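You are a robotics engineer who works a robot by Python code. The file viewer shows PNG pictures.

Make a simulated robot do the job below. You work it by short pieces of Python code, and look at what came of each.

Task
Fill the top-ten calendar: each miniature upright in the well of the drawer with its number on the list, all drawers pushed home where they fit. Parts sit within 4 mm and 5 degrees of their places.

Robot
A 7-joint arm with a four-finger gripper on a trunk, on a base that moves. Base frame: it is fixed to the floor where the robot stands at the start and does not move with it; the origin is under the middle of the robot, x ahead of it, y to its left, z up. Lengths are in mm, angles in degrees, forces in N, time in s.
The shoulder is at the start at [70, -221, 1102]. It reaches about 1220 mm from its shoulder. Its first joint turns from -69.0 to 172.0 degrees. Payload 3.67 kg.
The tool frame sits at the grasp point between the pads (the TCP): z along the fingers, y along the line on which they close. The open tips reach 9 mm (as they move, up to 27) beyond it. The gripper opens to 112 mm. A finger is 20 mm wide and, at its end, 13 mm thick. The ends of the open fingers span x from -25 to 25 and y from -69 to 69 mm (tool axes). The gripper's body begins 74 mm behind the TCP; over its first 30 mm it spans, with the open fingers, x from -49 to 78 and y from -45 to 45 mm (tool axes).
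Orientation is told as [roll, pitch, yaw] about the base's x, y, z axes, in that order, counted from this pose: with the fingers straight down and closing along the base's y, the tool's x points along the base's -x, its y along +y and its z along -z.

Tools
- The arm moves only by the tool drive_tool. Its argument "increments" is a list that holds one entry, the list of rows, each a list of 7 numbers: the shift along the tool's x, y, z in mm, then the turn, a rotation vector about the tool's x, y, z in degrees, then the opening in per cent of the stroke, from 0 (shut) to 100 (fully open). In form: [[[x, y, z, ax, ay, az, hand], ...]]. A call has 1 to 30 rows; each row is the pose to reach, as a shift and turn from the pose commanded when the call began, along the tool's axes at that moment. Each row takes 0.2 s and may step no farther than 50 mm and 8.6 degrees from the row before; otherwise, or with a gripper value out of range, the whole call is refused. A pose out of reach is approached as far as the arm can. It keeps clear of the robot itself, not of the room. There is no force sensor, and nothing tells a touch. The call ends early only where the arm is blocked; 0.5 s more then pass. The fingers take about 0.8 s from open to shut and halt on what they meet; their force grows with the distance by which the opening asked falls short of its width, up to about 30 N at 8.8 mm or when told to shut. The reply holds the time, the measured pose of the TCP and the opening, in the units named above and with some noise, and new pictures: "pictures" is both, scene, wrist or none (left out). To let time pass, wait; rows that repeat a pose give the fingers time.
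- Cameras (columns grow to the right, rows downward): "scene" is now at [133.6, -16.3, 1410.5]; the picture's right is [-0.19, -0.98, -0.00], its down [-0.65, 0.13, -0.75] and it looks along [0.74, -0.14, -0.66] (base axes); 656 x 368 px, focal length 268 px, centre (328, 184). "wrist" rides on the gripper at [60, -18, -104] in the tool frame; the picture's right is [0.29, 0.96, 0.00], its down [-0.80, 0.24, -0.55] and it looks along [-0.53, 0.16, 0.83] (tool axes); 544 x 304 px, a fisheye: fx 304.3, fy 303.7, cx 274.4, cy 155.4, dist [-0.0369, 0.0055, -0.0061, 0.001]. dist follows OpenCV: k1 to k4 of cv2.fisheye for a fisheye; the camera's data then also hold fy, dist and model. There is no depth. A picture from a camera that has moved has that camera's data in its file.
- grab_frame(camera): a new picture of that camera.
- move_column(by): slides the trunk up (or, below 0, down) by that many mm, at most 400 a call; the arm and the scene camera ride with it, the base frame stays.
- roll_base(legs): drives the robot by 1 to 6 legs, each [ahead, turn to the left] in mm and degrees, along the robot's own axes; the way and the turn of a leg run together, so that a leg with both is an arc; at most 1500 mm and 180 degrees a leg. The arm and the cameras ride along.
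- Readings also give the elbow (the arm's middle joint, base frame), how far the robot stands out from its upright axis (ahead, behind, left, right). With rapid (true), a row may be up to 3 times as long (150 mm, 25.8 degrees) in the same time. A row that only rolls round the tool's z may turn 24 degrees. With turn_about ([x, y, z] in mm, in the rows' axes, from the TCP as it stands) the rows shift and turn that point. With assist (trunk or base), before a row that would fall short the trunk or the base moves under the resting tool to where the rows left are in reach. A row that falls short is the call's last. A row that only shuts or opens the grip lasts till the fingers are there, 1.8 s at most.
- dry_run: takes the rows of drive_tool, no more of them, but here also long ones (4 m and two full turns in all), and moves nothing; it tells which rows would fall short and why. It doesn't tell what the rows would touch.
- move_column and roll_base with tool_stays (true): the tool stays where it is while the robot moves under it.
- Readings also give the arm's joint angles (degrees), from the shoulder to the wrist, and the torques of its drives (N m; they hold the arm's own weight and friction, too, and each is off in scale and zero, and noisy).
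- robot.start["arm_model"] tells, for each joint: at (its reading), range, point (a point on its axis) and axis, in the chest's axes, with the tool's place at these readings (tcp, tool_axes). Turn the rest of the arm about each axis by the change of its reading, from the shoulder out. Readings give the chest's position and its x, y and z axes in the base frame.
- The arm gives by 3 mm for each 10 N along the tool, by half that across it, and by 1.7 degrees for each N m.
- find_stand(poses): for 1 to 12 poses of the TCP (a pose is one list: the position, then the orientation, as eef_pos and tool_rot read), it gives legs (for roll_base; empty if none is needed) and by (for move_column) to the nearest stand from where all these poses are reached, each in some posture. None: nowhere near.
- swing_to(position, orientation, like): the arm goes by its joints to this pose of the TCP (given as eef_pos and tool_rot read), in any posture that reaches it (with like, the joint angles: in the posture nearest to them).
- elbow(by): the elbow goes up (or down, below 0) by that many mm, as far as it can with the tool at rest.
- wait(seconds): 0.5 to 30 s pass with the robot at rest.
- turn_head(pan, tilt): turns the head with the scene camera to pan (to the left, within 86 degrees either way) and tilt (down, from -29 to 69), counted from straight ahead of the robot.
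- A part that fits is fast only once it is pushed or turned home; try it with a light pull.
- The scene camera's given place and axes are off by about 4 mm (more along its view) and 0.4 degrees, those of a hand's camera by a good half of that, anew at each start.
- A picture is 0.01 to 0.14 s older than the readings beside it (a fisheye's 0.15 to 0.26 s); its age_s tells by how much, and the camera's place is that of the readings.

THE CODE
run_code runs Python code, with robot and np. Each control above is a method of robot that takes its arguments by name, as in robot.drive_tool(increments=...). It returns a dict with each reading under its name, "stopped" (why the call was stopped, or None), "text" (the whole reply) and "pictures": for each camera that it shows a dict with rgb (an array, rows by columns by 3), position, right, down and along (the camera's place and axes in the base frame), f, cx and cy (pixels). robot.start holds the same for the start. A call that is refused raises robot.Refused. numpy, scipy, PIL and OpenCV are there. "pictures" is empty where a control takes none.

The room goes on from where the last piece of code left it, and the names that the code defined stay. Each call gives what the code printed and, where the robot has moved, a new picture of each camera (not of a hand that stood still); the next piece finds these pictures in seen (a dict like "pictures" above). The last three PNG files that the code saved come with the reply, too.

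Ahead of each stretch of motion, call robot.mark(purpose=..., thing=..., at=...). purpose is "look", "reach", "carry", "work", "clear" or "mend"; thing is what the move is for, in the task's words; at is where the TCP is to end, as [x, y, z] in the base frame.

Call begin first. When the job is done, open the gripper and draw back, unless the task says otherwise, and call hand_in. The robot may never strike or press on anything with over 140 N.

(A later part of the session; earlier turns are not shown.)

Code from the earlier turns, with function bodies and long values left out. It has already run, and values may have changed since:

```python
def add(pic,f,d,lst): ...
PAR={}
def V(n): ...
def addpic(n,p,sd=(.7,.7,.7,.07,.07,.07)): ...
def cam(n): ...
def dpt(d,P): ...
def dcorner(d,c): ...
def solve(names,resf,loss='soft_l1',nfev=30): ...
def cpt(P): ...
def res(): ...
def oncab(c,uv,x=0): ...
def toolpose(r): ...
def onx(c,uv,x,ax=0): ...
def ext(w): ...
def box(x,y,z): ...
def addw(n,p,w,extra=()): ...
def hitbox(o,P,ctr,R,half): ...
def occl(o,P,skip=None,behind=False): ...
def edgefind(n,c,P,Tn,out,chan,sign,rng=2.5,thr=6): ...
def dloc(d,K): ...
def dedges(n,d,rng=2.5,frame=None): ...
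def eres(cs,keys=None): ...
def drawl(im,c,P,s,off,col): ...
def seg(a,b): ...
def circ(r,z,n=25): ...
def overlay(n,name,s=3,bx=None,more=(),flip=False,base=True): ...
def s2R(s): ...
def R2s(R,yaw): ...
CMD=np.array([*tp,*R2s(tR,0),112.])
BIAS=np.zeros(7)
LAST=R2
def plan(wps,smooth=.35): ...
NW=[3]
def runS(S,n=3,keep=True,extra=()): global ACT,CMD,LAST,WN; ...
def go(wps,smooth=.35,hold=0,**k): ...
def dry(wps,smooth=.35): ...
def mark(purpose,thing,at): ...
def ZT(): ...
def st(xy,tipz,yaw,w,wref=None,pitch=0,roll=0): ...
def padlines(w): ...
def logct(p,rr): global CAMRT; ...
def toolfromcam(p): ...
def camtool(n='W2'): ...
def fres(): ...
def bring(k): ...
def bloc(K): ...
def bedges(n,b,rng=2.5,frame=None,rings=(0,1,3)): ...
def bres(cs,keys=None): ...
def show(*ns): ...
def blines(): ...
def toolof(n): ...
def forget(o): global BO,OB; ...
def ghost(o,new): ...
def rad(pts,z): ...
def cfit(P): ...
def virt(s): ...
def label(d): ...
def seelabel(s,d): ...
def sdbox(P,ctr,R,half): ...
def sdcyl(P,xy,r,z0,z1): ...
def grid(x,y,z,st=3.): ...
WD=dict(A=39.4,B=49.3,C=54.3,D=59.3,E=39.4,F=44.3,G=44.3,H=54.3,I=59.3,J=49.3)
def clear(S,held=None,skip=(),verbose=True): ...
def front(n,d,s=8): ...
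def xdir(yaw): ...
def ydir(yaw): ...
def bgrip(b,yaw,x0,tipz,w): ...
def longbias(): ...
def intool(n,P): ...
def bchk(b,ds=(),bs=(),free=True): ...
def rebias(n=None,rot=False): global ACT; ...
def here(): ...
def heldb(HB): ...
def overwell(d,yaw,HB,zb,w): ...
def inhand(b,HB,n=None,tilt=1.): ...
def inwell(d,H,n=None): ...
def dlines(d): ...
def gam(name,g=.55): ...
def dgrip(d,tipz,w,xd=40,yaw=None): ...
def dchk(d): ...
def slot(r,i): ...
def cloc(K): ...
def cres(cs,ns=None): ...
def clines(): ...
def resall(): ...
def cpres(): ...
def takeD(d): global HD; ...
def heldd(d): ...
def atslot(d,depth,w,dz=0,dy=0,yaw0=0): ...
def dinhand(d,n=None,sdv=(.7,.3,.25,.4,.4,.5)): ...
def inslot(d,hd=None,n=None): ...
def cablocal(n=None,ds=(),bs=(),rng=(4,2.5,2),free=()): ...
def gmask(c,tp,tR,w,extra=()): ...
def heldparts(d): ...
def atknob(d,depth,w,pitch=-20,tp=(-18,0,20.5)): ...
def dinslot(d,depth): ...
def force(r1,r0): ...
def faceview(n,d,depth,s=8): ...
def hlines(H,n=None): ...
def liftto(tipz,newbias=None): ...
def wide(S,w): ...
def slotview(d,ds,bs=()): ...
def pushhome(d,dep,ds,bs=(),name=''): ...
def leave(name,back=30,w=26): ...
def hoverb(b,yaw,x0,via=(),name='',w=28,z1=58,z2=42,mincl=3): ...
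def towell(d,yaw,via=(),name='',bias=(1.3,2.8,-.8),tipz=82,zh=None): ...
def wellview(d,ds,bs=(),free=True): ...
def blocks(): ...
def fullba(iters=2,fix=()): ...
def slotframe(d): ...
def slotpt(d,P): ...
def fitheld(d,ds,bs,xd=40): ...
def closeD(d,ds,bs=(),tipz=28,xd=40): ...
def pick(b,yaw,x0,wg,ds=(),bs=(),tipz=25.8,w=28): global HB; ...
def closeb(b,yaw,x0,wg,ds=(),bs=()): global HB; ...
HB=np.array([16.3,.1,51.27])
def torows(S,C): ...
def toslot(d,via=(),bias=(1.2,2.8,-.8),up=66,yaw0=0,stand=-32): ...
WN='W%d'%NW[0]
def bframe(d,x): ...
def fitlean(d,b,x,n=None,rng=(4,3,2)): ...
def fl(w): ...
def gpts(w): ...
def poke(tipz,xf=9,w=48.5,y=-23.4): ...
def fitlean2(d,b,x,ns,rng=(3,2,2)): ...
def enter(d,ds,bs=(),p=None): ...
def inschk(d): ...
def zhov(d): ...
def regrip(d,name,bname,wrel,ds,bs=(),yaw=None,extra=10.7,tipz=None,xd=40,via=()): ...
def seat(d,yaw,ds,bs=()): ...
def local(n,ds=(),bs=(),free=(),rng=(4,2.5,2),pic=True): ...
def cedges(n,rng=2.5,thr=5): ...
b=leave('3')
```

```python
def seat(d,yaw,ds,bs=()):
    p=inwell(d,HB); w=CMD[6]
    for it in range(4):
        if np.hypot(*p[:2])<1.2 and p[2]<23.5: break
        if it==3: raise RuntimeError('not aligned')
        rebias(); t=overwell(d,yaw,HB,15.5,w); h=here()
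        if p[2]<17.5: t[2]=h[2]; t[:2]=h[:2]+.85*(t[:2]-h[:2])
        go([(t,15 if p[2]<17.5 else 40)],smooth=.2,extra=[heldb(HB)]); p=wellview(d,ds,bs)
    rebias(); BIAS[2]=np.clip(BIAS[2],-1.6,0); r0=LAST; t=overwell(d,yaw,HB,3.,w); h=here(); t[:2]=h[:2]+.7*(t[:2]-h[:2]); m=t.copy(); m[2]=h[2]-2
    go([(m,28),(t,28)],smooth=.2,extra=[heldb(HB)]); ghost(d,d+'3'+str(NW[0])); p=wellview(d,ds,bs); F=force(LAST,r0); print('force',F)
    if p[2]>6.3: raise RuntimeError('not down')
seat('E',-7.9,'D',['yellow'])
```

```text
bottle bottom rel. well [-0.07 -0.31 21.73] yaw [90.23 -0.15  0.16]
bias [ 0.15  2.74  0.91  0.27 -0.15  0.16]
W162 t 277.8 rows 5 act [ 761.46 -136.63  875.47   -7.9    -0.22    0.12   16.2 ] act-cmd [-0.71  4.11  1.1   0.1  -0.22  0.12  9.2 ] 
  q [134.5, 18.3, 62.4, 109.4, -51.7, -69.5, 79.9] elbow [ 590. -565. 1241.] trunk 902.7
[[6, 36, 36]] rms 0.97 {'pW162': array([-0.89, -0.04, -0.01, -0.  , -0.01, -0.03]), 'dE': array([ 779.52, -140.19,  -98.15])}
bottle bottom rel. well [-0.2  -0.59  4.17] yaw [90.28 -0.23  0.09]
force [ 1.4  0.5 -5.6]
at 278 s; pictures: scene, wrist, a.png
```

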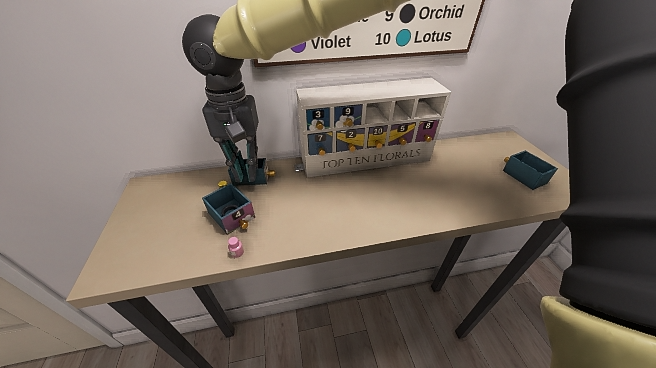

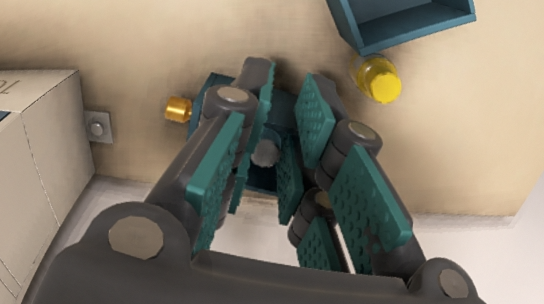

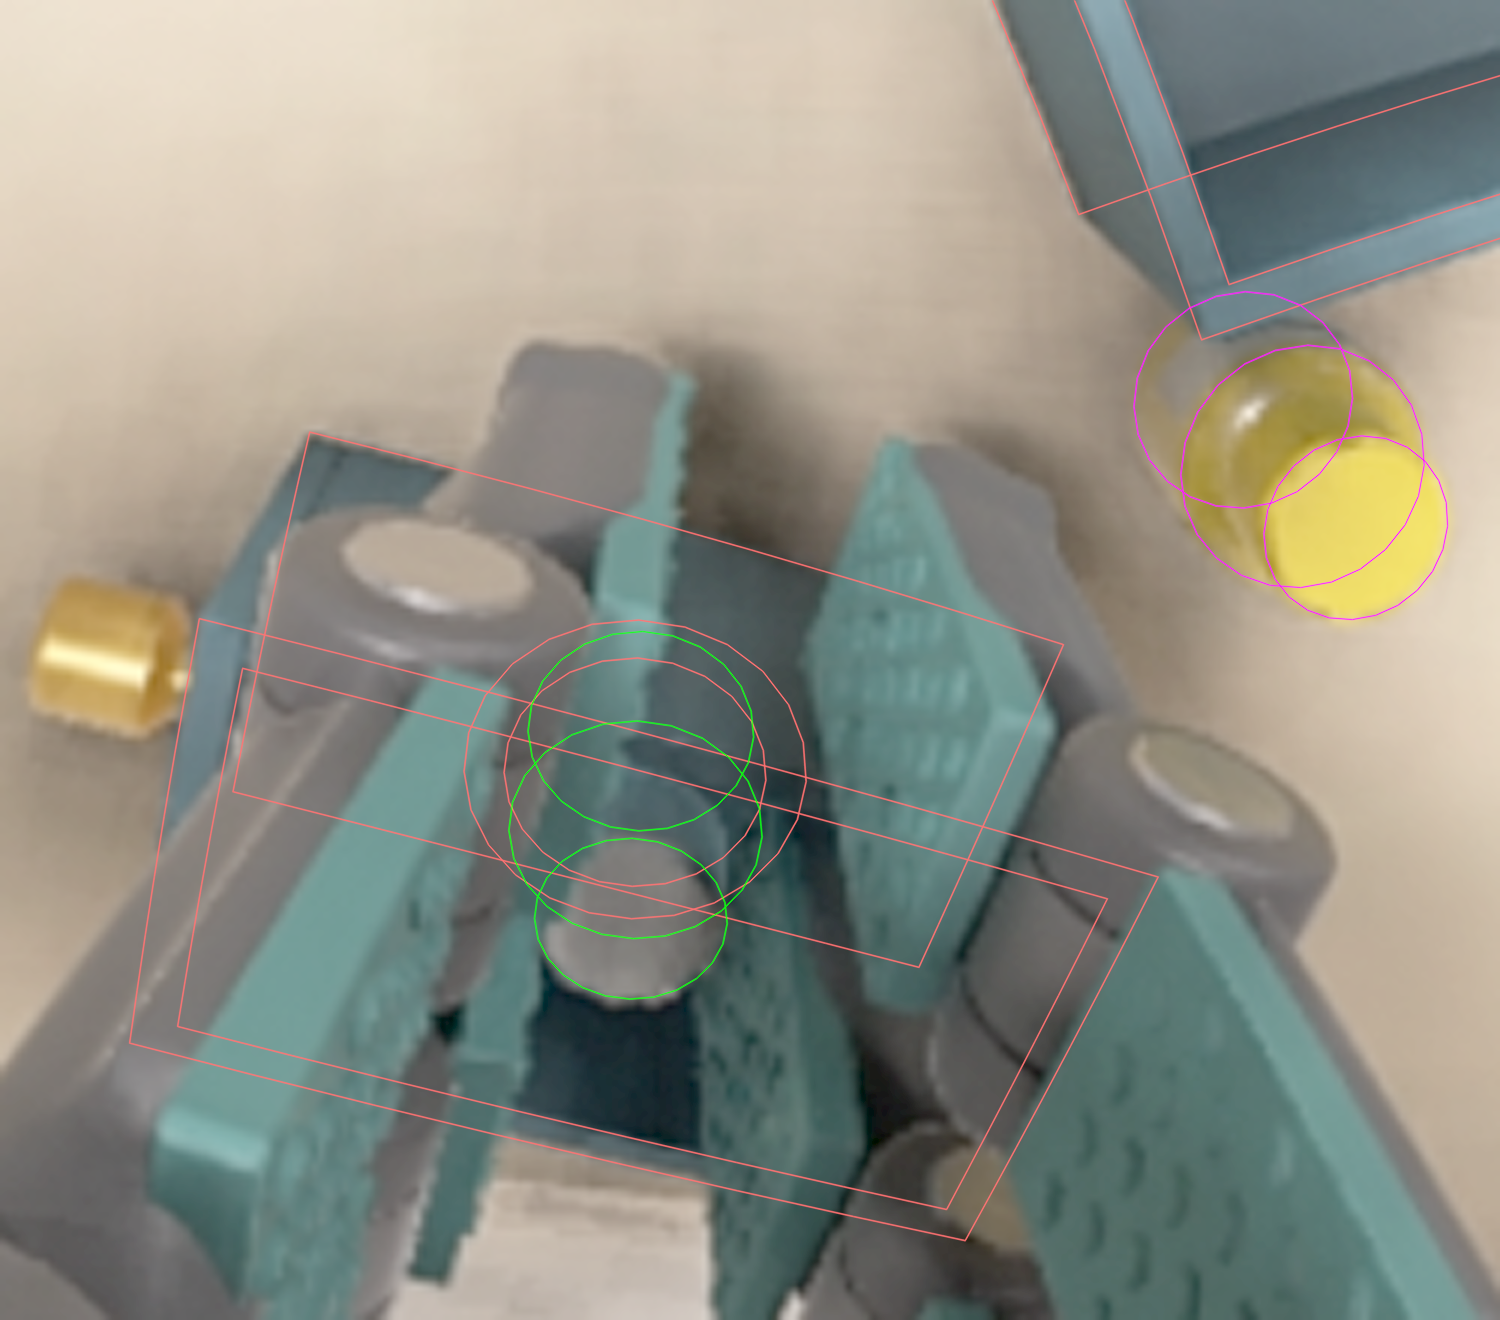

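```python
rebias(); a=here(); a[2]+=2.0; dv=np.array([4.5,7.5,0]); t=a.copy(); t[:3]+=dv
t2=t.copy(); t2[6]=23.5; c=clear(t2-BIAS,skip='E'); assert c['yellow'][0]>3.5
mark('work','drawer 6: slide it away from the calendar to make room for the hand',t)
r0=LAST; ghost('E','E5x'); c0=V('dE').copy()
go([(a,25),(t,30)],smooth=.2,extra=[heldb(HB)]); print(force(LAST,r0))
PAR['dE'][0][:2]+=.87*dv[:2]
local(WN,ds='D',bs=['yellow']); tp,tR=toolof(WN); PAR['dE'][0][:2]=(tp+tR@HB)[:2]-dv[:2]/np.linalg.norm(dv)*1.0; print(c0,V('dE'))
overlay(WN,'a.png',6,(160,0,410,220),more=hlines(HB)); gam('a.png',.55)
```

```text
bias [-0.61  3.21  1.09  0.12 -0.23  0.09]
clearance {'D': (20.4, 0), 'yellow': (6.5, 0)}
W163 t 278.7 rows 3 act [ 764.1  -130.31  875.77   -7.84   -0.22    0.12   16.2 ] act-cmd [-2.57  2.93 -0.6   0.16 -0.22  0.12  9.2 ] 
  q [134.3, 17.4, 62.5, 108.4, -51.4, -69.5, 79.8] elbow [ 599. -557. 1243.] trunk 902.5
[-1.   0.1  4.8]
[[33, 36]] rms 1.08 {'pW163': array([-0.94,  0.48,  0.54, -0.02, -0.02, -0.02])}
[ 779.52 -140.19  -98.15] [ 781.92 -134.18  -98.15]
at 279 s; pictures: scene, wrist, a.png
```

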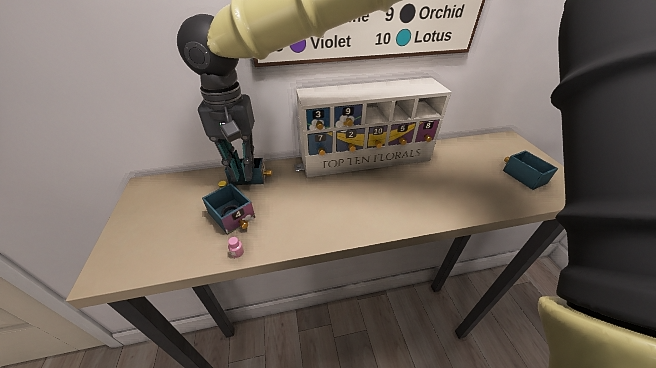

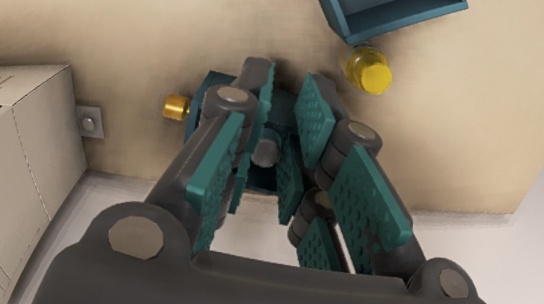

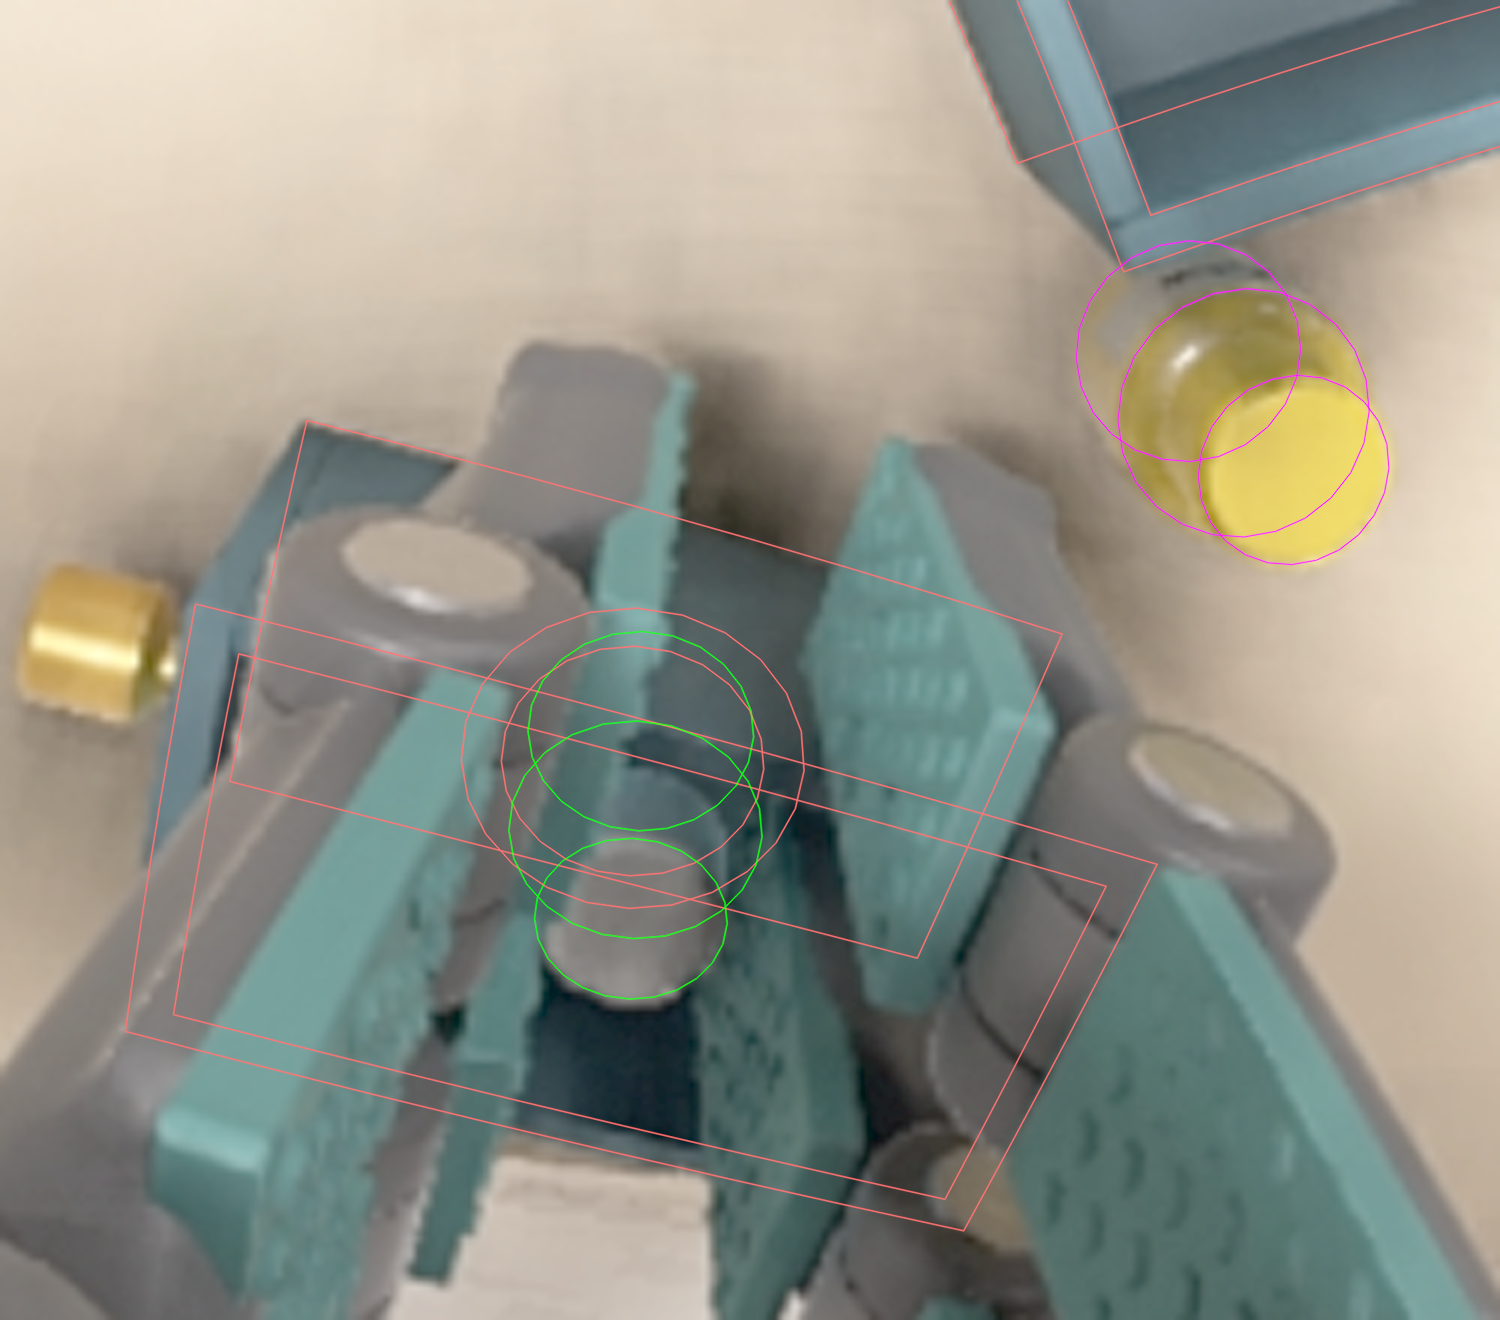

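```python
PAR['dE'][0][:]=[781.8,-134.6,-98.5]
rebias(); h=V('sE')[1]; w=WD['E']+10.7; a=here(); a[6]=23.5; b=a.copy(); b[2]=ZT()+h+9+ext(16)
m=dgrip('E',h+11,44,22,82); m[3]=70; m[0]-=3
wp=[(a,100),(b,80),(m,120),(dgrip('E',h+10,w,38.5,82),120),(dgrip('E',h+3,w,38.5,82),60)]
clear(plan(wp,.25)); clear(dgrip('E',22,w,38.5,82)-BIAS); dry(wp,.25)
```

```text
bias [-1.68  2.07 -0.76  0.16 -0.25  0.1 ]
clearance {'E': (2.2, 1), 'D': (18.1, 4), 'yellow': (9.5, 0), 'pic': (17.7, 13), 'wall': (10.3, 9), 'cab': (6.7, 14)}
clearance {'E': (5.1, 0), 'cab': (6.7, 0), 'wall': (20.2, 0), 'pic': (19.8, 0), 'table': (22.7, 0)}
15 rows
every row is in reach
at 279 s; pictures: scene, wrist
```

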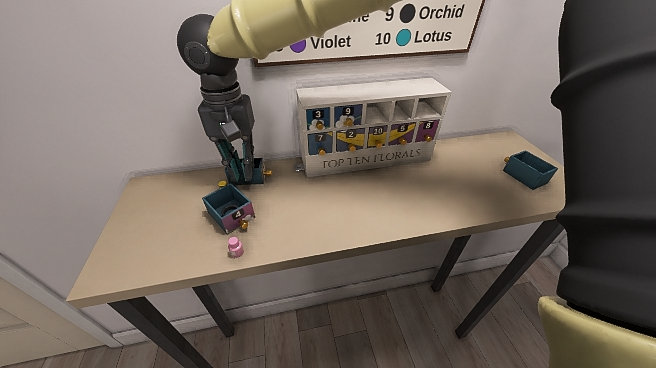

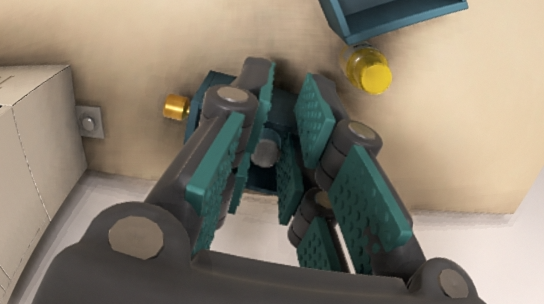

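```python
m[0]-=2
regrip('E','6','Lily miniature (white)',23.5,'D',['yellow'],yaw=82,xd=38.5,via=[(m,120)])
```

```text
bias [-1.68  2.07 -0.76  0.16 -0.25  0.1 ]
clearance {'E': (2.1, 0), 'D': (19.7, 0), 'yellow': (6.7, 0)}
W164 t 279.3 rows 1 act [ 764.24 -130.49  875.49   -7.82   -0.21    0.21   23.7 ] act-cmd [-2.43  2.76 -0.87  0.18 -0.21  0.21  0.2 ] 
  q [134.3, 17.4, 62.5, 108.4, -51.4, -69.4, 79.8] elbow [ 595. -558. 1243.] trunk 902.5
clearance {'E': (2.0, 0), 'D': (17.8, 3), 'yellow': (7.9, 0), 'pic': (17.7, 13), 'wall': (11.8, 8), 'cab': (6.7, 14)}
clearance {'E': (5.1, 0), 'cab': (6.7, 0), 'wall': (20.2, 0), 'pic': (19.8, 0), 'table': (20.8, 0)}
W165 t 282.9 rows 15 act [ 778.54 -173.51  891.98   81.27   -0.22    0.15   49.  ] act-cmd [ 0.75  1.24 -0.25 -0.13 -0.22  0.15 -1.1 ] 
  q [122.2, 26.2, 77.1, 108.6, -61.8, -83.2, -5.2] elbow [ 632. -630. 1151.] trunk 902.9
[[69, 19, 19]] rms 0.58 {'pW165': array([ 0.9 ,  1.08,  0.34, -0.07,  0.04,  0.01]), 'dE': array([ 782.38, -133.96,  -98.46])}
TCP in drawer [38.8   0.73 46.02] yaw [-0.26 -0.27  0.2 ]
at 283 s; pictures: scene, wrist, b.png, c.png
```

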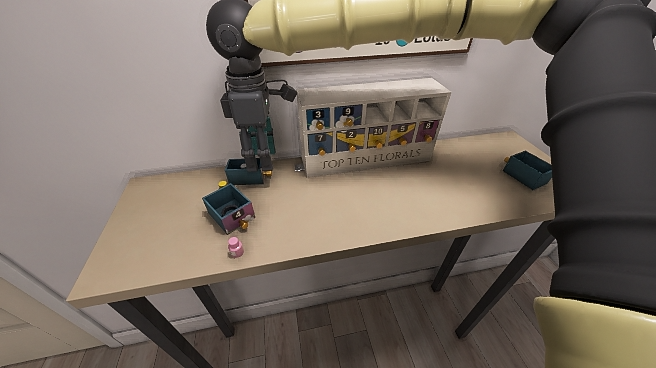

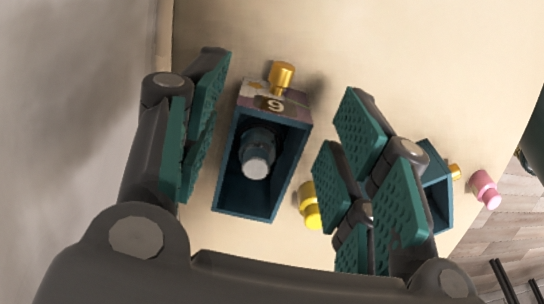

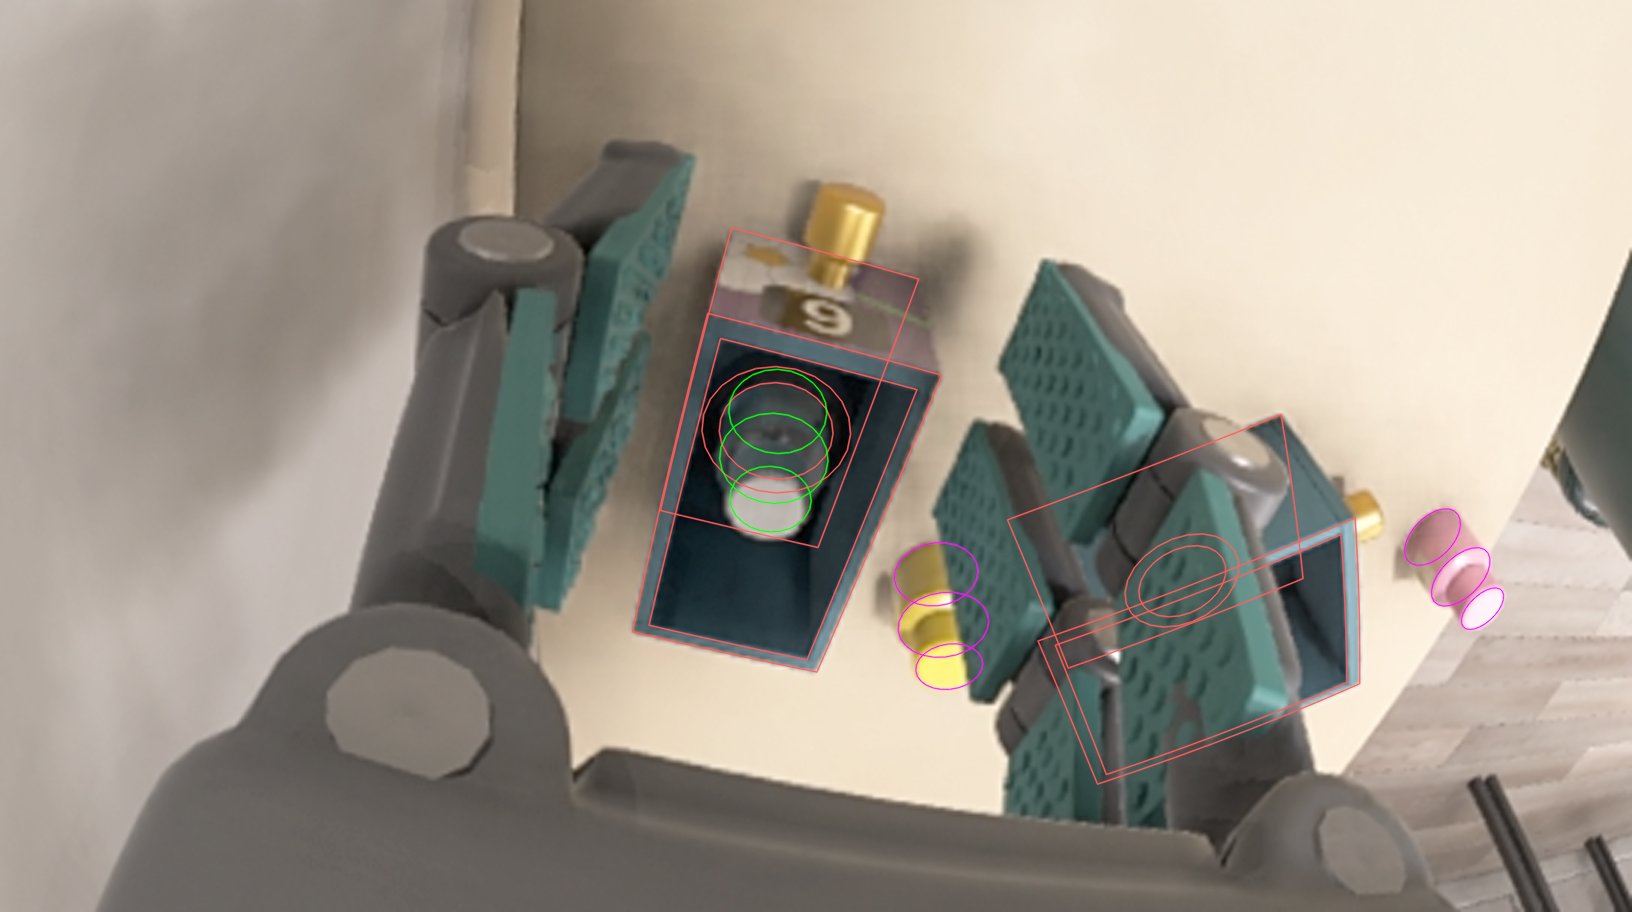

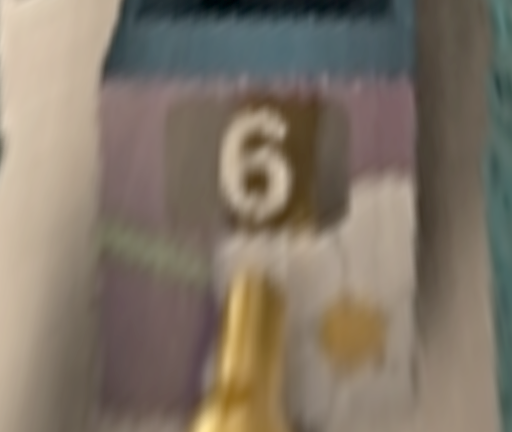

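```python
closeD('E','D',['yellow','pink'],tipz=22,xd=38.5)
wg=WD['E']-8.5
via=[(np.array([715,-190,ZT()+22+105+ext(40),70,0,0,wg]),200),(np.array([655,-290,ZT()+22+120+ext(40),42,0,0,wg]),200)]
wp=toslot('E',via=via,up=66)
```

```text
bias [-0.39  2.3   0.15 -0.12 -0.27  0.2 ]
W166 t 284.8 rows 6 act [ 776.   -171.48  868.09   81.39   -0.29    0.26   39.9 ] act-cmd [-1.11  2.87 -0.11 -0.05 -0.29  0.26  9.  ] 
  q [120.9, 26.1, 76.1, 109.7, -63.4, -81.6, -4.4] elbow [ 639. -630. 1146.] trunk 903.5
[[31, 6, 46]] rms 0.42 {'pW166': array([-0.84, -0.06,  0.66,  0.01, -0.05,  0.01])}
[[50, 32, 5, 46]] rms 0.54 {'pW166': array([-1.05, -0.1 ,  0.22, -0.01, -0.08, -0.01]), 'dE': array([ 782.48, -133.58,  -97.96])}
TCP in drawer [38.04 -0.01 21.5 ] yaw [-0.68 -0.32  0.19]
HD [-37.77   0.28  48.55] [ 0.19  0.32 -0.68]
bias [ 0.09  3.09 -0.35 -0.08 -0.32  0.19]
clearance {'yellow': (21.1, 0), 'cab': (4.5, 17), 'wall': (18.1, 1), 'pic': (15.4, 1), 'table': (7.3, 0), 'knobG': (13.4, 8), 'knobC': (11.0, 10)}
18 rows
every row is in reach
at 285 s; pictures: scene, wrist, c.png
```

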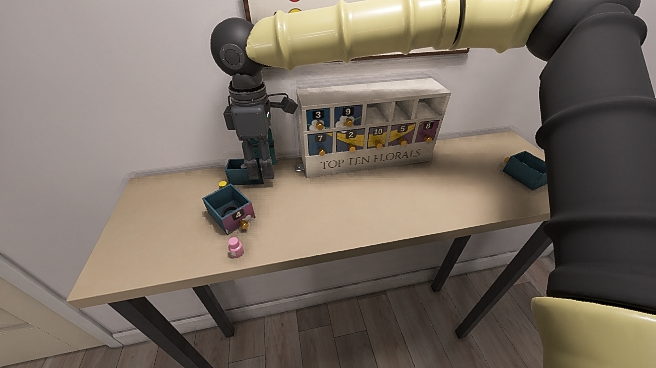

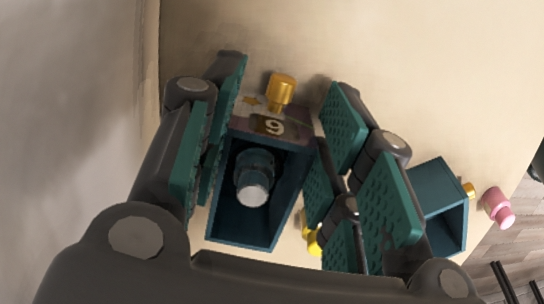

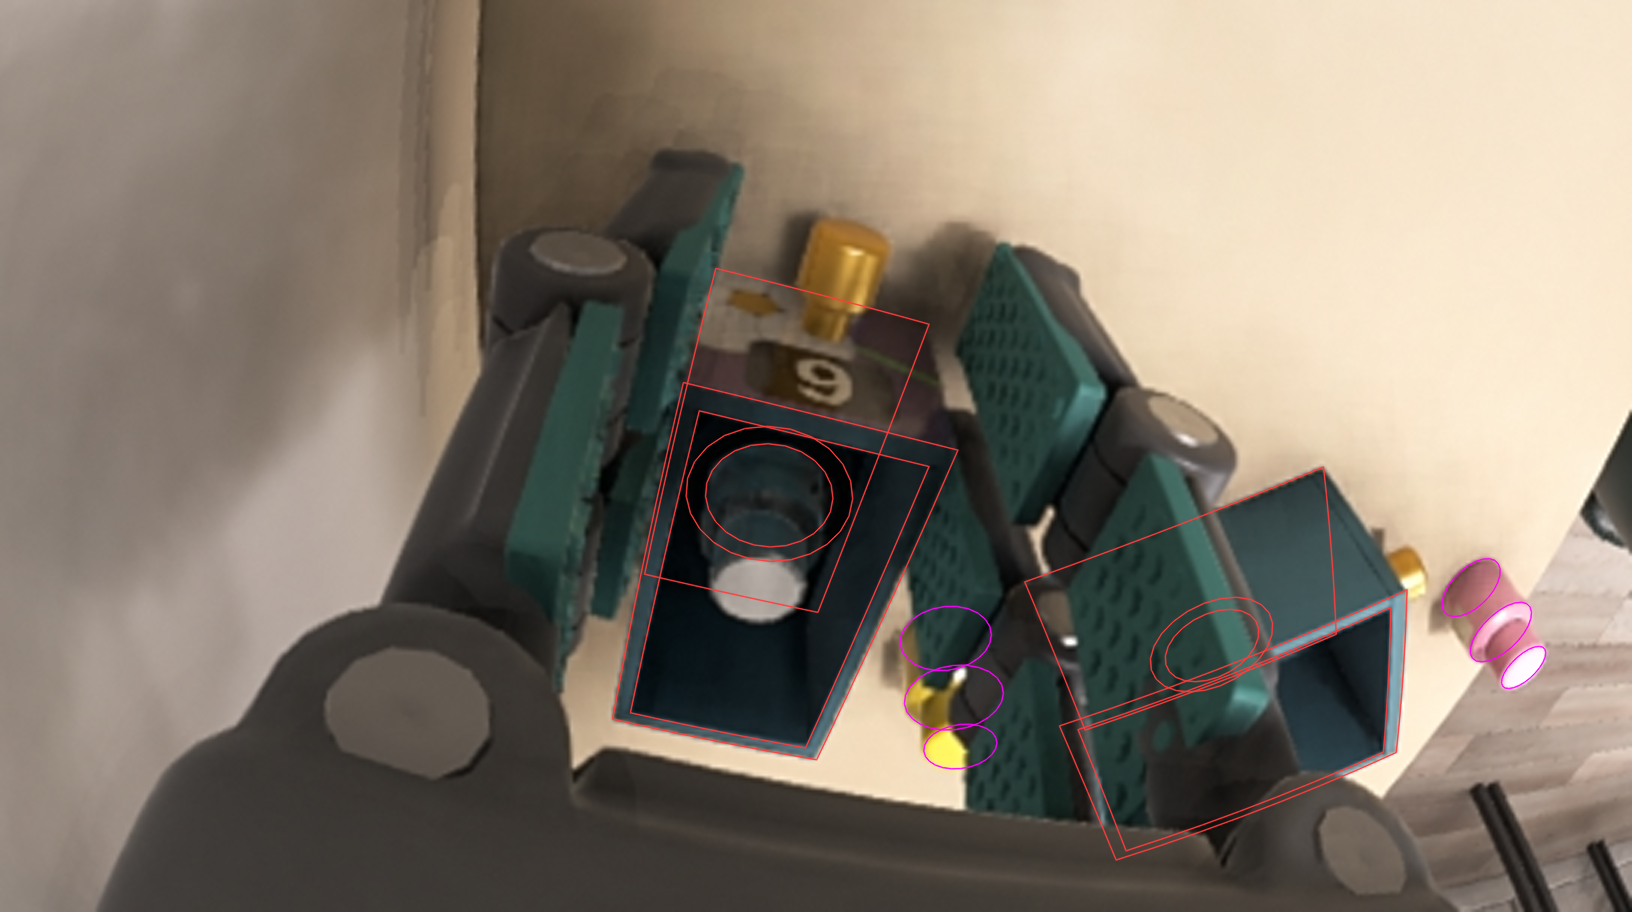

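```python
mark('carry','drawer 6 to its slot',atslot('E',46,40)); go(wp,extra=heldparts('E')); hd,ls=dinhand('E'); p=slotview('E','DJ',['pink','yellow'])
```

```text
W167 t 288.8 rows 18 act [ 681.61 -471.63  988.41   -0.43   -0.33    0.18   39.9 ] act-cmd [ 1.86  1.64 -1.36  0.13 -0.01 -0.02  9.  ] 
  q [146.8, 58.2, 62.8, 121.6, -54.9, -95.1, 57.2] elbow [ 392. -855. 1143.] trunk 899.4
drawer in hand 51 [-0.09 -0.08  0.06  0.04  0.15 -0.08] rms 0.62
[7, 54, 36, 0, 36] rms 0.59 [ 0.5  -0.71 -0.79  0.07 -0.08  0.02] sd [0.23 0.21 0.15 0.04 0.03 0.02]
back of drawer rel. slot (depth,y,z) [-5.08 -1.38 -0.73] rot [-0.09  0.04 -0.12]
at 289 s; pictures: scene, wrist, a.png
```

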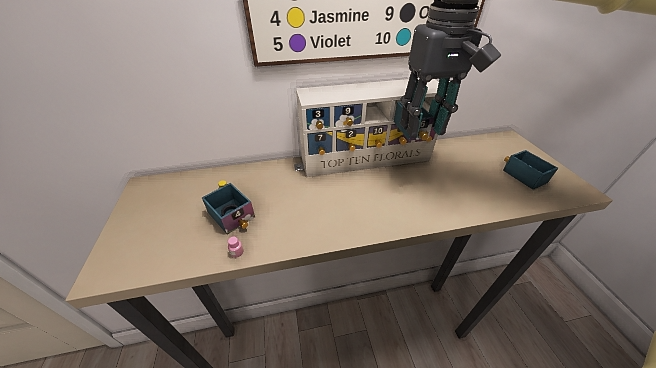

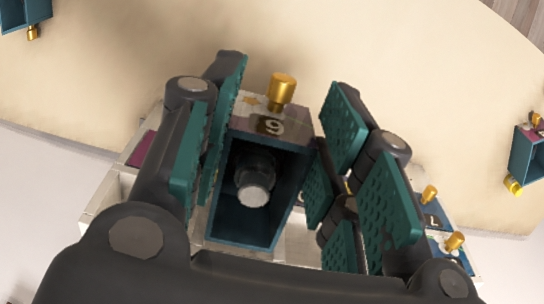

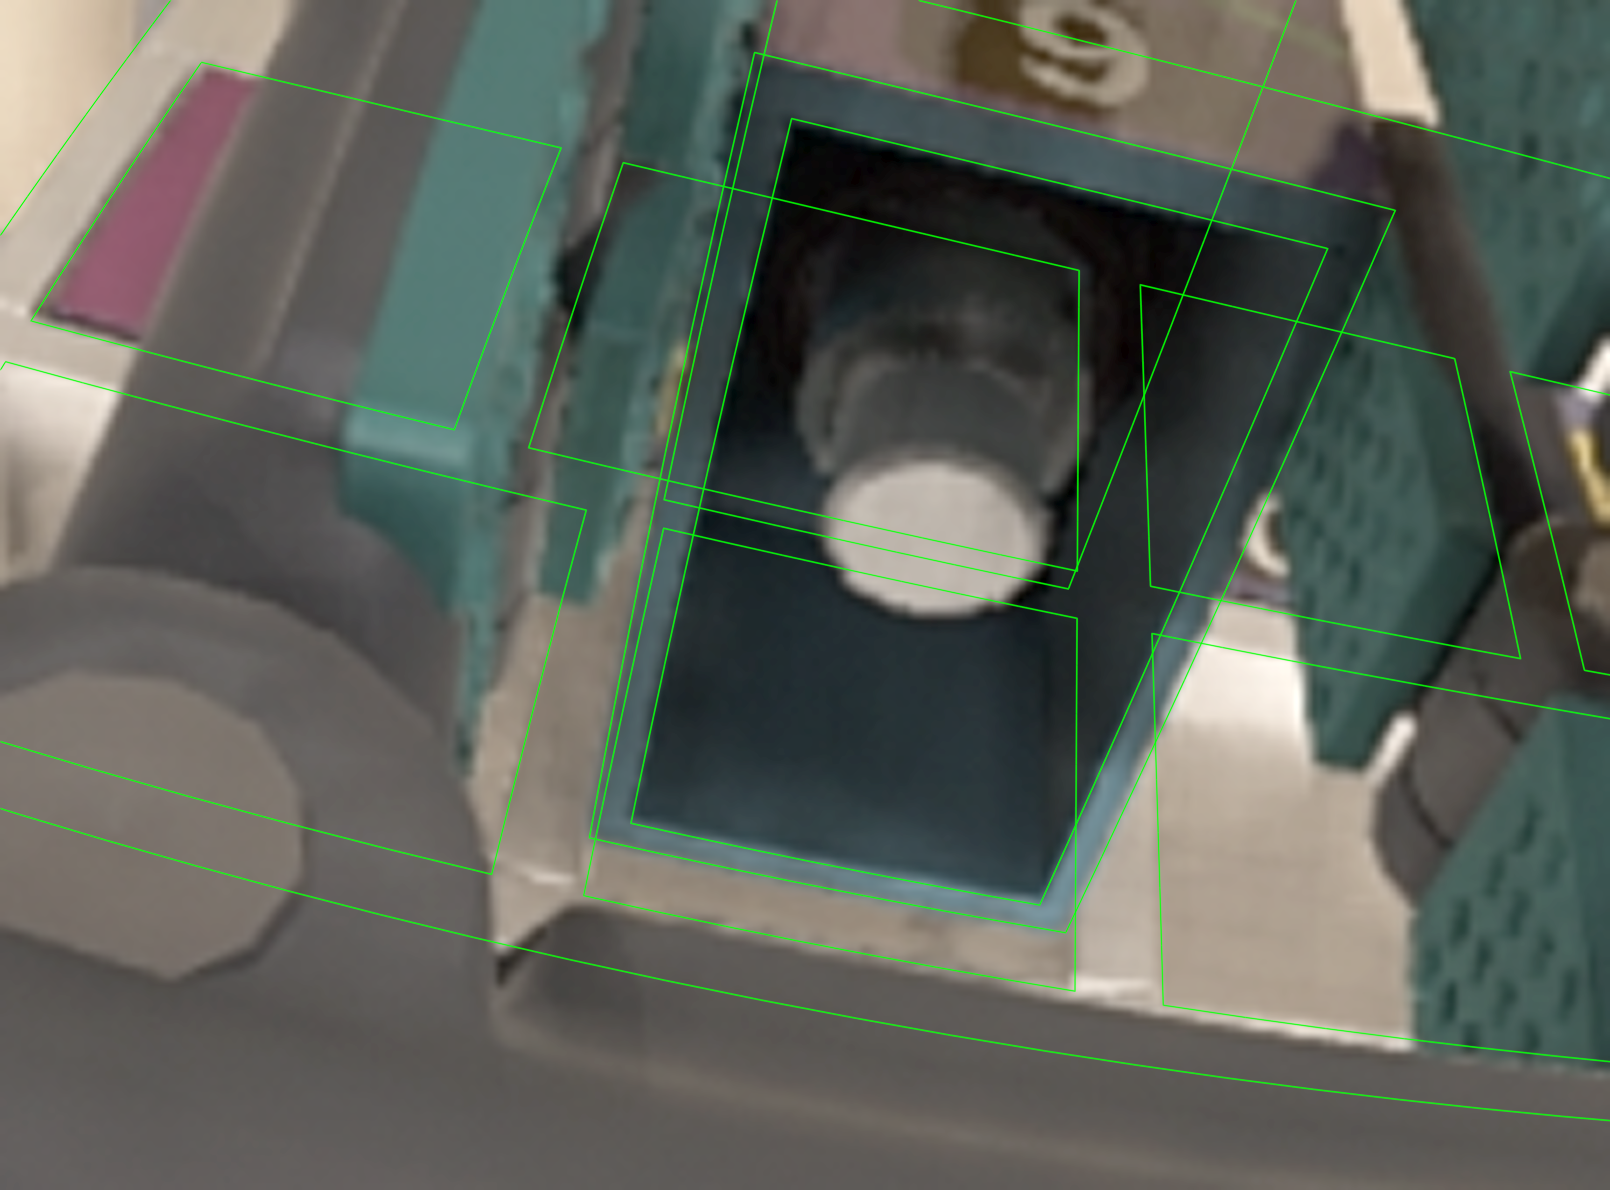

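```python
inschk('E'); p=enter('E','DJ',['yellow'])
```

```text
clearance {'cab': (3.2, 0)}
back of drawer rel. slot (depth,y,z) [-5.08 -1.38 -0.73] rot [-0.09  0.04 -0.12]
bias [ 0.66  1.65 -1.18  0.08  0.04 -0.09]
W168 t 289.8 rows 3 act [ 683.87 -469.75  989.79   -0.42   -0.34    0.09   39.9 ] act-cmd [ 1.27  2.53 -0.39  0.02 -0.02 -0.11  9.  ] 
  q [146.7, 57.9, 62.7, 121.3, -54.9, -95.0, 57.1] elbow [ 393. -851. 1147.] trunk 899.4
[12, 53, 34, 36] rms 0.59 [-0.29 -0.59  0.45  0.02 -0.08  0.06] sd [0.24 0.2  0.15 0.04 0.03 0.02]
back of drawer rel. slot (depth,y,z) [-1.7  -0.11 -0.19] rot [-0.14 -0.01 -0.15]
bias [ 1.14  2.03 -1.11 -0.07 -0.01 -0.14]
W169 t 291.1 rows 4 act [ 692.5  -468.12  988.9    -0.48   -0.44    0.13   39.9 ] act-cmd [ 0.19  4.31 -1.37 -0.19 -0.12 -0.07  9.  ] 
  q [146.4, 57.2, 62.5, 120.2, -55.2, -94.8, 56.5] elbow [ 398. -850. 1150.] trunk 899.5
[21, 47, 29, 38] rms 0.6 [-1.2  -0.19 -0.7   0.05 -0.12  0.02] sd [0.27 0.19 0.17 0.04 0.03 0.02]
back of drawer rel. slot (depth,y,z) [6.91 0.32 0.17] rot [-0.17 -0.09 -0.2 ]
force [-0.4 -0.2  0.4]
bias [-0.02  2.74 -0.96 -0.27 -0.09 -0.17]
W170 t 292.6 rows 6 act [ 732.98 -470.33  989.58   -0.08   -0.31    0.17   39.9 ] act-cmd [ 1.23  2.6  -0.14  0.02  0.01 -0.03  9.  ] 
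  q [143.4, 54.8, 62.5, 115.6, -56.7, -94.2, 53.6] elbow [ 423. -837. 1153.] trunk 901.7
[65, 12, 0, 31] rms 0.41 [ 0.63 -0.71  0.4   0.02 -0.03  0.03] sd [0.22 0.14 0.18 0.04 0.03 0.03]
back of drawer rel. slot (depth,y,z) [46.95  0.58 -0.47] rot [-0.04  0.02  0.25]
force [1.  0.7 1.2]
at 293 s; pictures: scene, wrist, a.png
```

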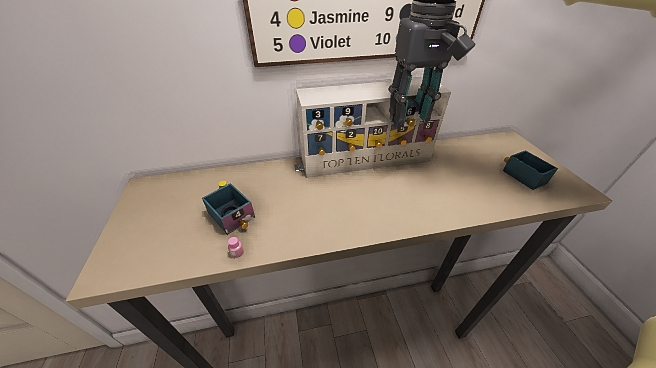

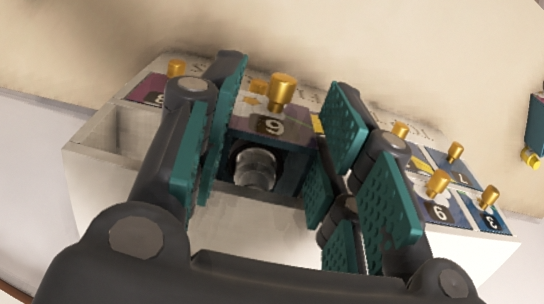

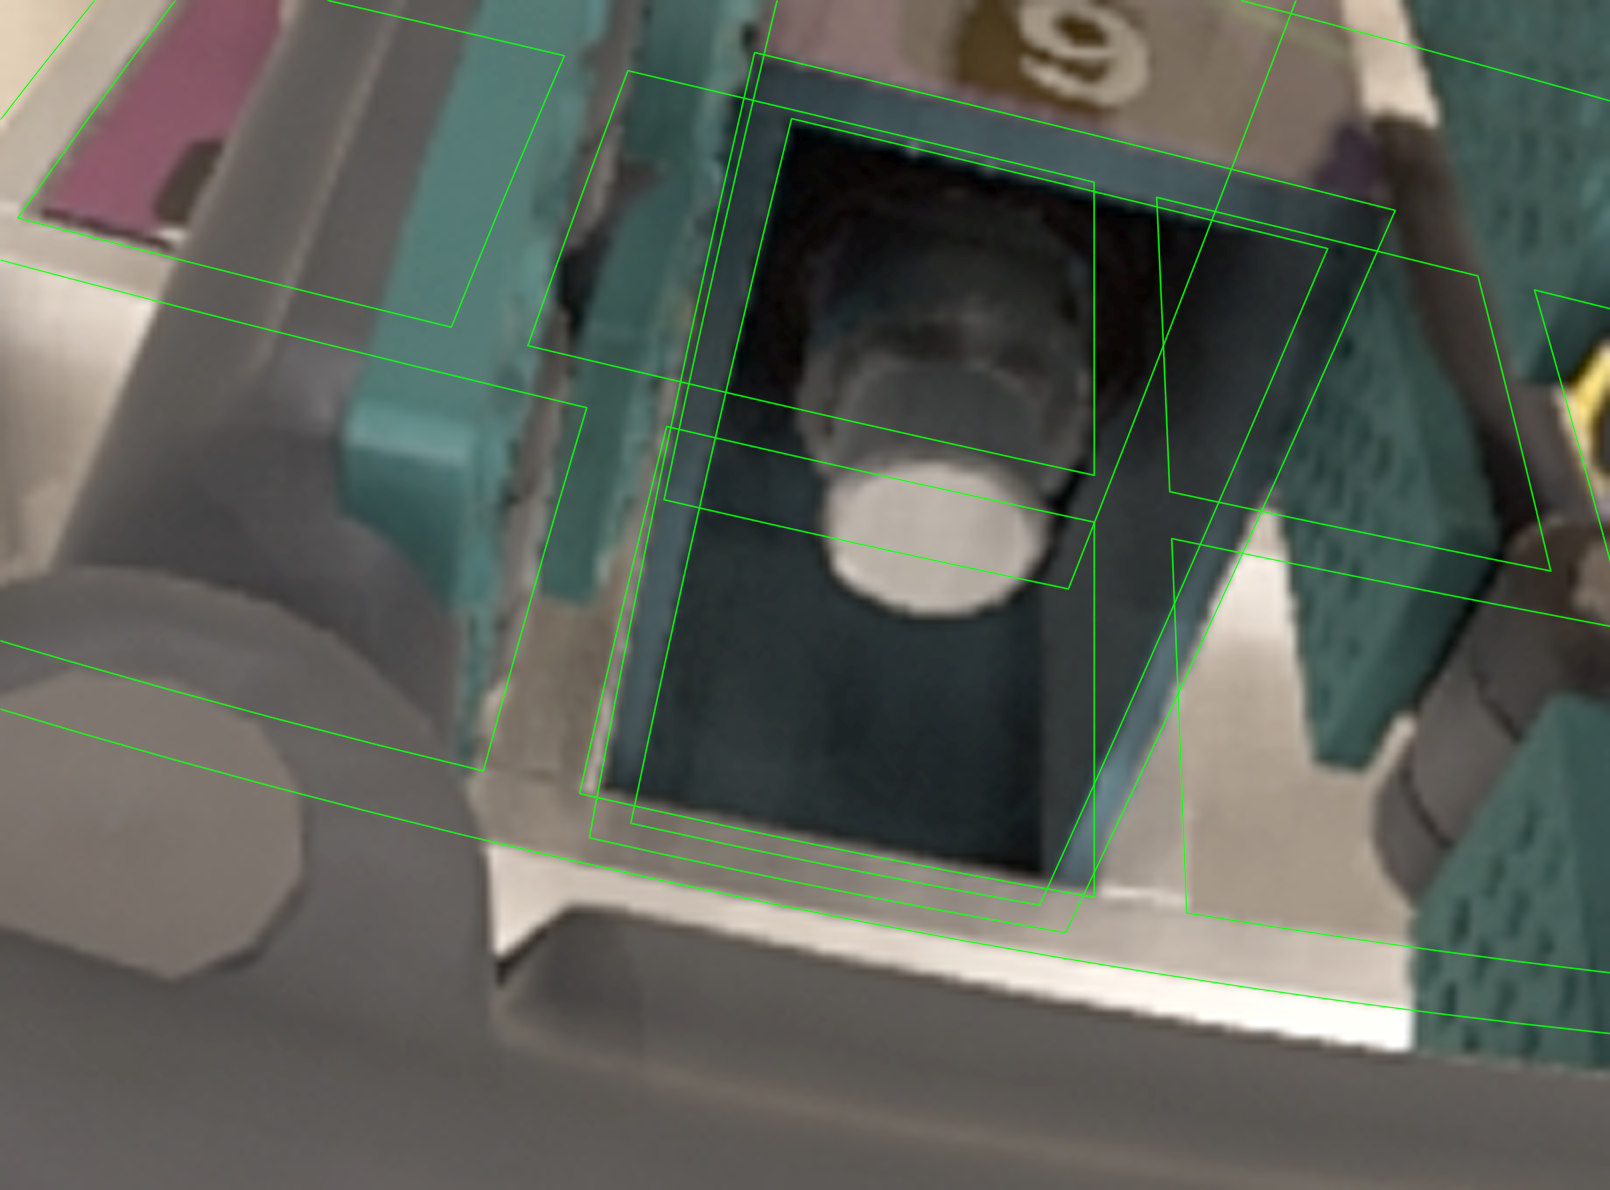

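```python
pushhome('E',p[0]+.2,'DJ',bs=['yellow'],name='6')
```

```text
bias [ 0.68  3.04 -0.9  -0.02  0.02 -0.04]
W171 t 293.2 rows 1 act [ 733.81 -469.47  987.86   -0.05   -0.2     0.14   46.5 ] act-cmd [ 2.07  3.46 -1.87  0.16  0.12 -0.05 -0.9 ] 
  q [143.4, 54.8, 62.5, 115.6, -56.7, -94.1, 53.6] elbow [ 423. -835. 1152.] trunk 901.7
clearance {'cab': (7.2, 0)}
clearance {'cab': (2.9, 0)}
W172 t 294.5 rows 5 act [ 696.89 -471.99  967.69    0.38  -20.38   -0.04   39.9 ] act-cmd [ 0.35  1.44 -0.79  0.16 -0.38 -0.04 14.9 ] 
  q [148.0, 63.4, 63.3, 130.8, -72.7, -85.0, 61.4] elbow [ 368. -879. 1116.] trunk 901.7
[59, 1, 0, 17] rms 0.53 [ 0.25  0.69 -0.12 -0.03 -0.02 -0.03] sd [0.19 0.16 0.18 0.05 0.04 0.03]
knob in tool [-17.66   1.23  21.37]
knob colour [91.15 67.06 32.9 ]
bias [ 0.61  1.8  -0.14  0.17 -0.42 -0.06]
W173 t 296.4 rows 8 act [ 726.86 -470.83  969.29    0.25  -20.01   -0.05   39.9 ] act-cmd [-4.03  2.34  0.82  0.04 -0.01 -0.05 37.9 ] 
  q [146.6, 60.9, 62.2, 127.1, -73.1, -83.5, 59.6] elbow [ 382. -872. 1128.] trunk 901.0
[97, 0, 0, 0] rms 0.51 [-0.09  0.36 -0.05 -0.03  0.02  0.03] sd [0.17 0.14 0.14 0.05 0.04 0.03]
press [15.6  1.8  3.4]
W174 t 296.9 rows 2 act [ 727.29 -470.65  969.73    0.16  -20.41   -0.06   39.9 ] act-cmd [ 1.9   2.56  1.25 -0.06 -0.41 -0.06 37.9 ] 
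  q [146.9, 61.1, 62.1, 127.6, -73.6, -83.4, 60.0] elbow [ 383. -866. 1126.] trunk 901.7
[98, 0, 0, 0] rms 0.49 [ 0.06 -0.34 -0.28  0.01  0.04  0.  ] sd [0.17 0.14 0.14 0.05 0.04 0.03]
pull [-0.6  2.7  2.3]
at 297 s; pictures: scene, wrist, b.png, a.png
```

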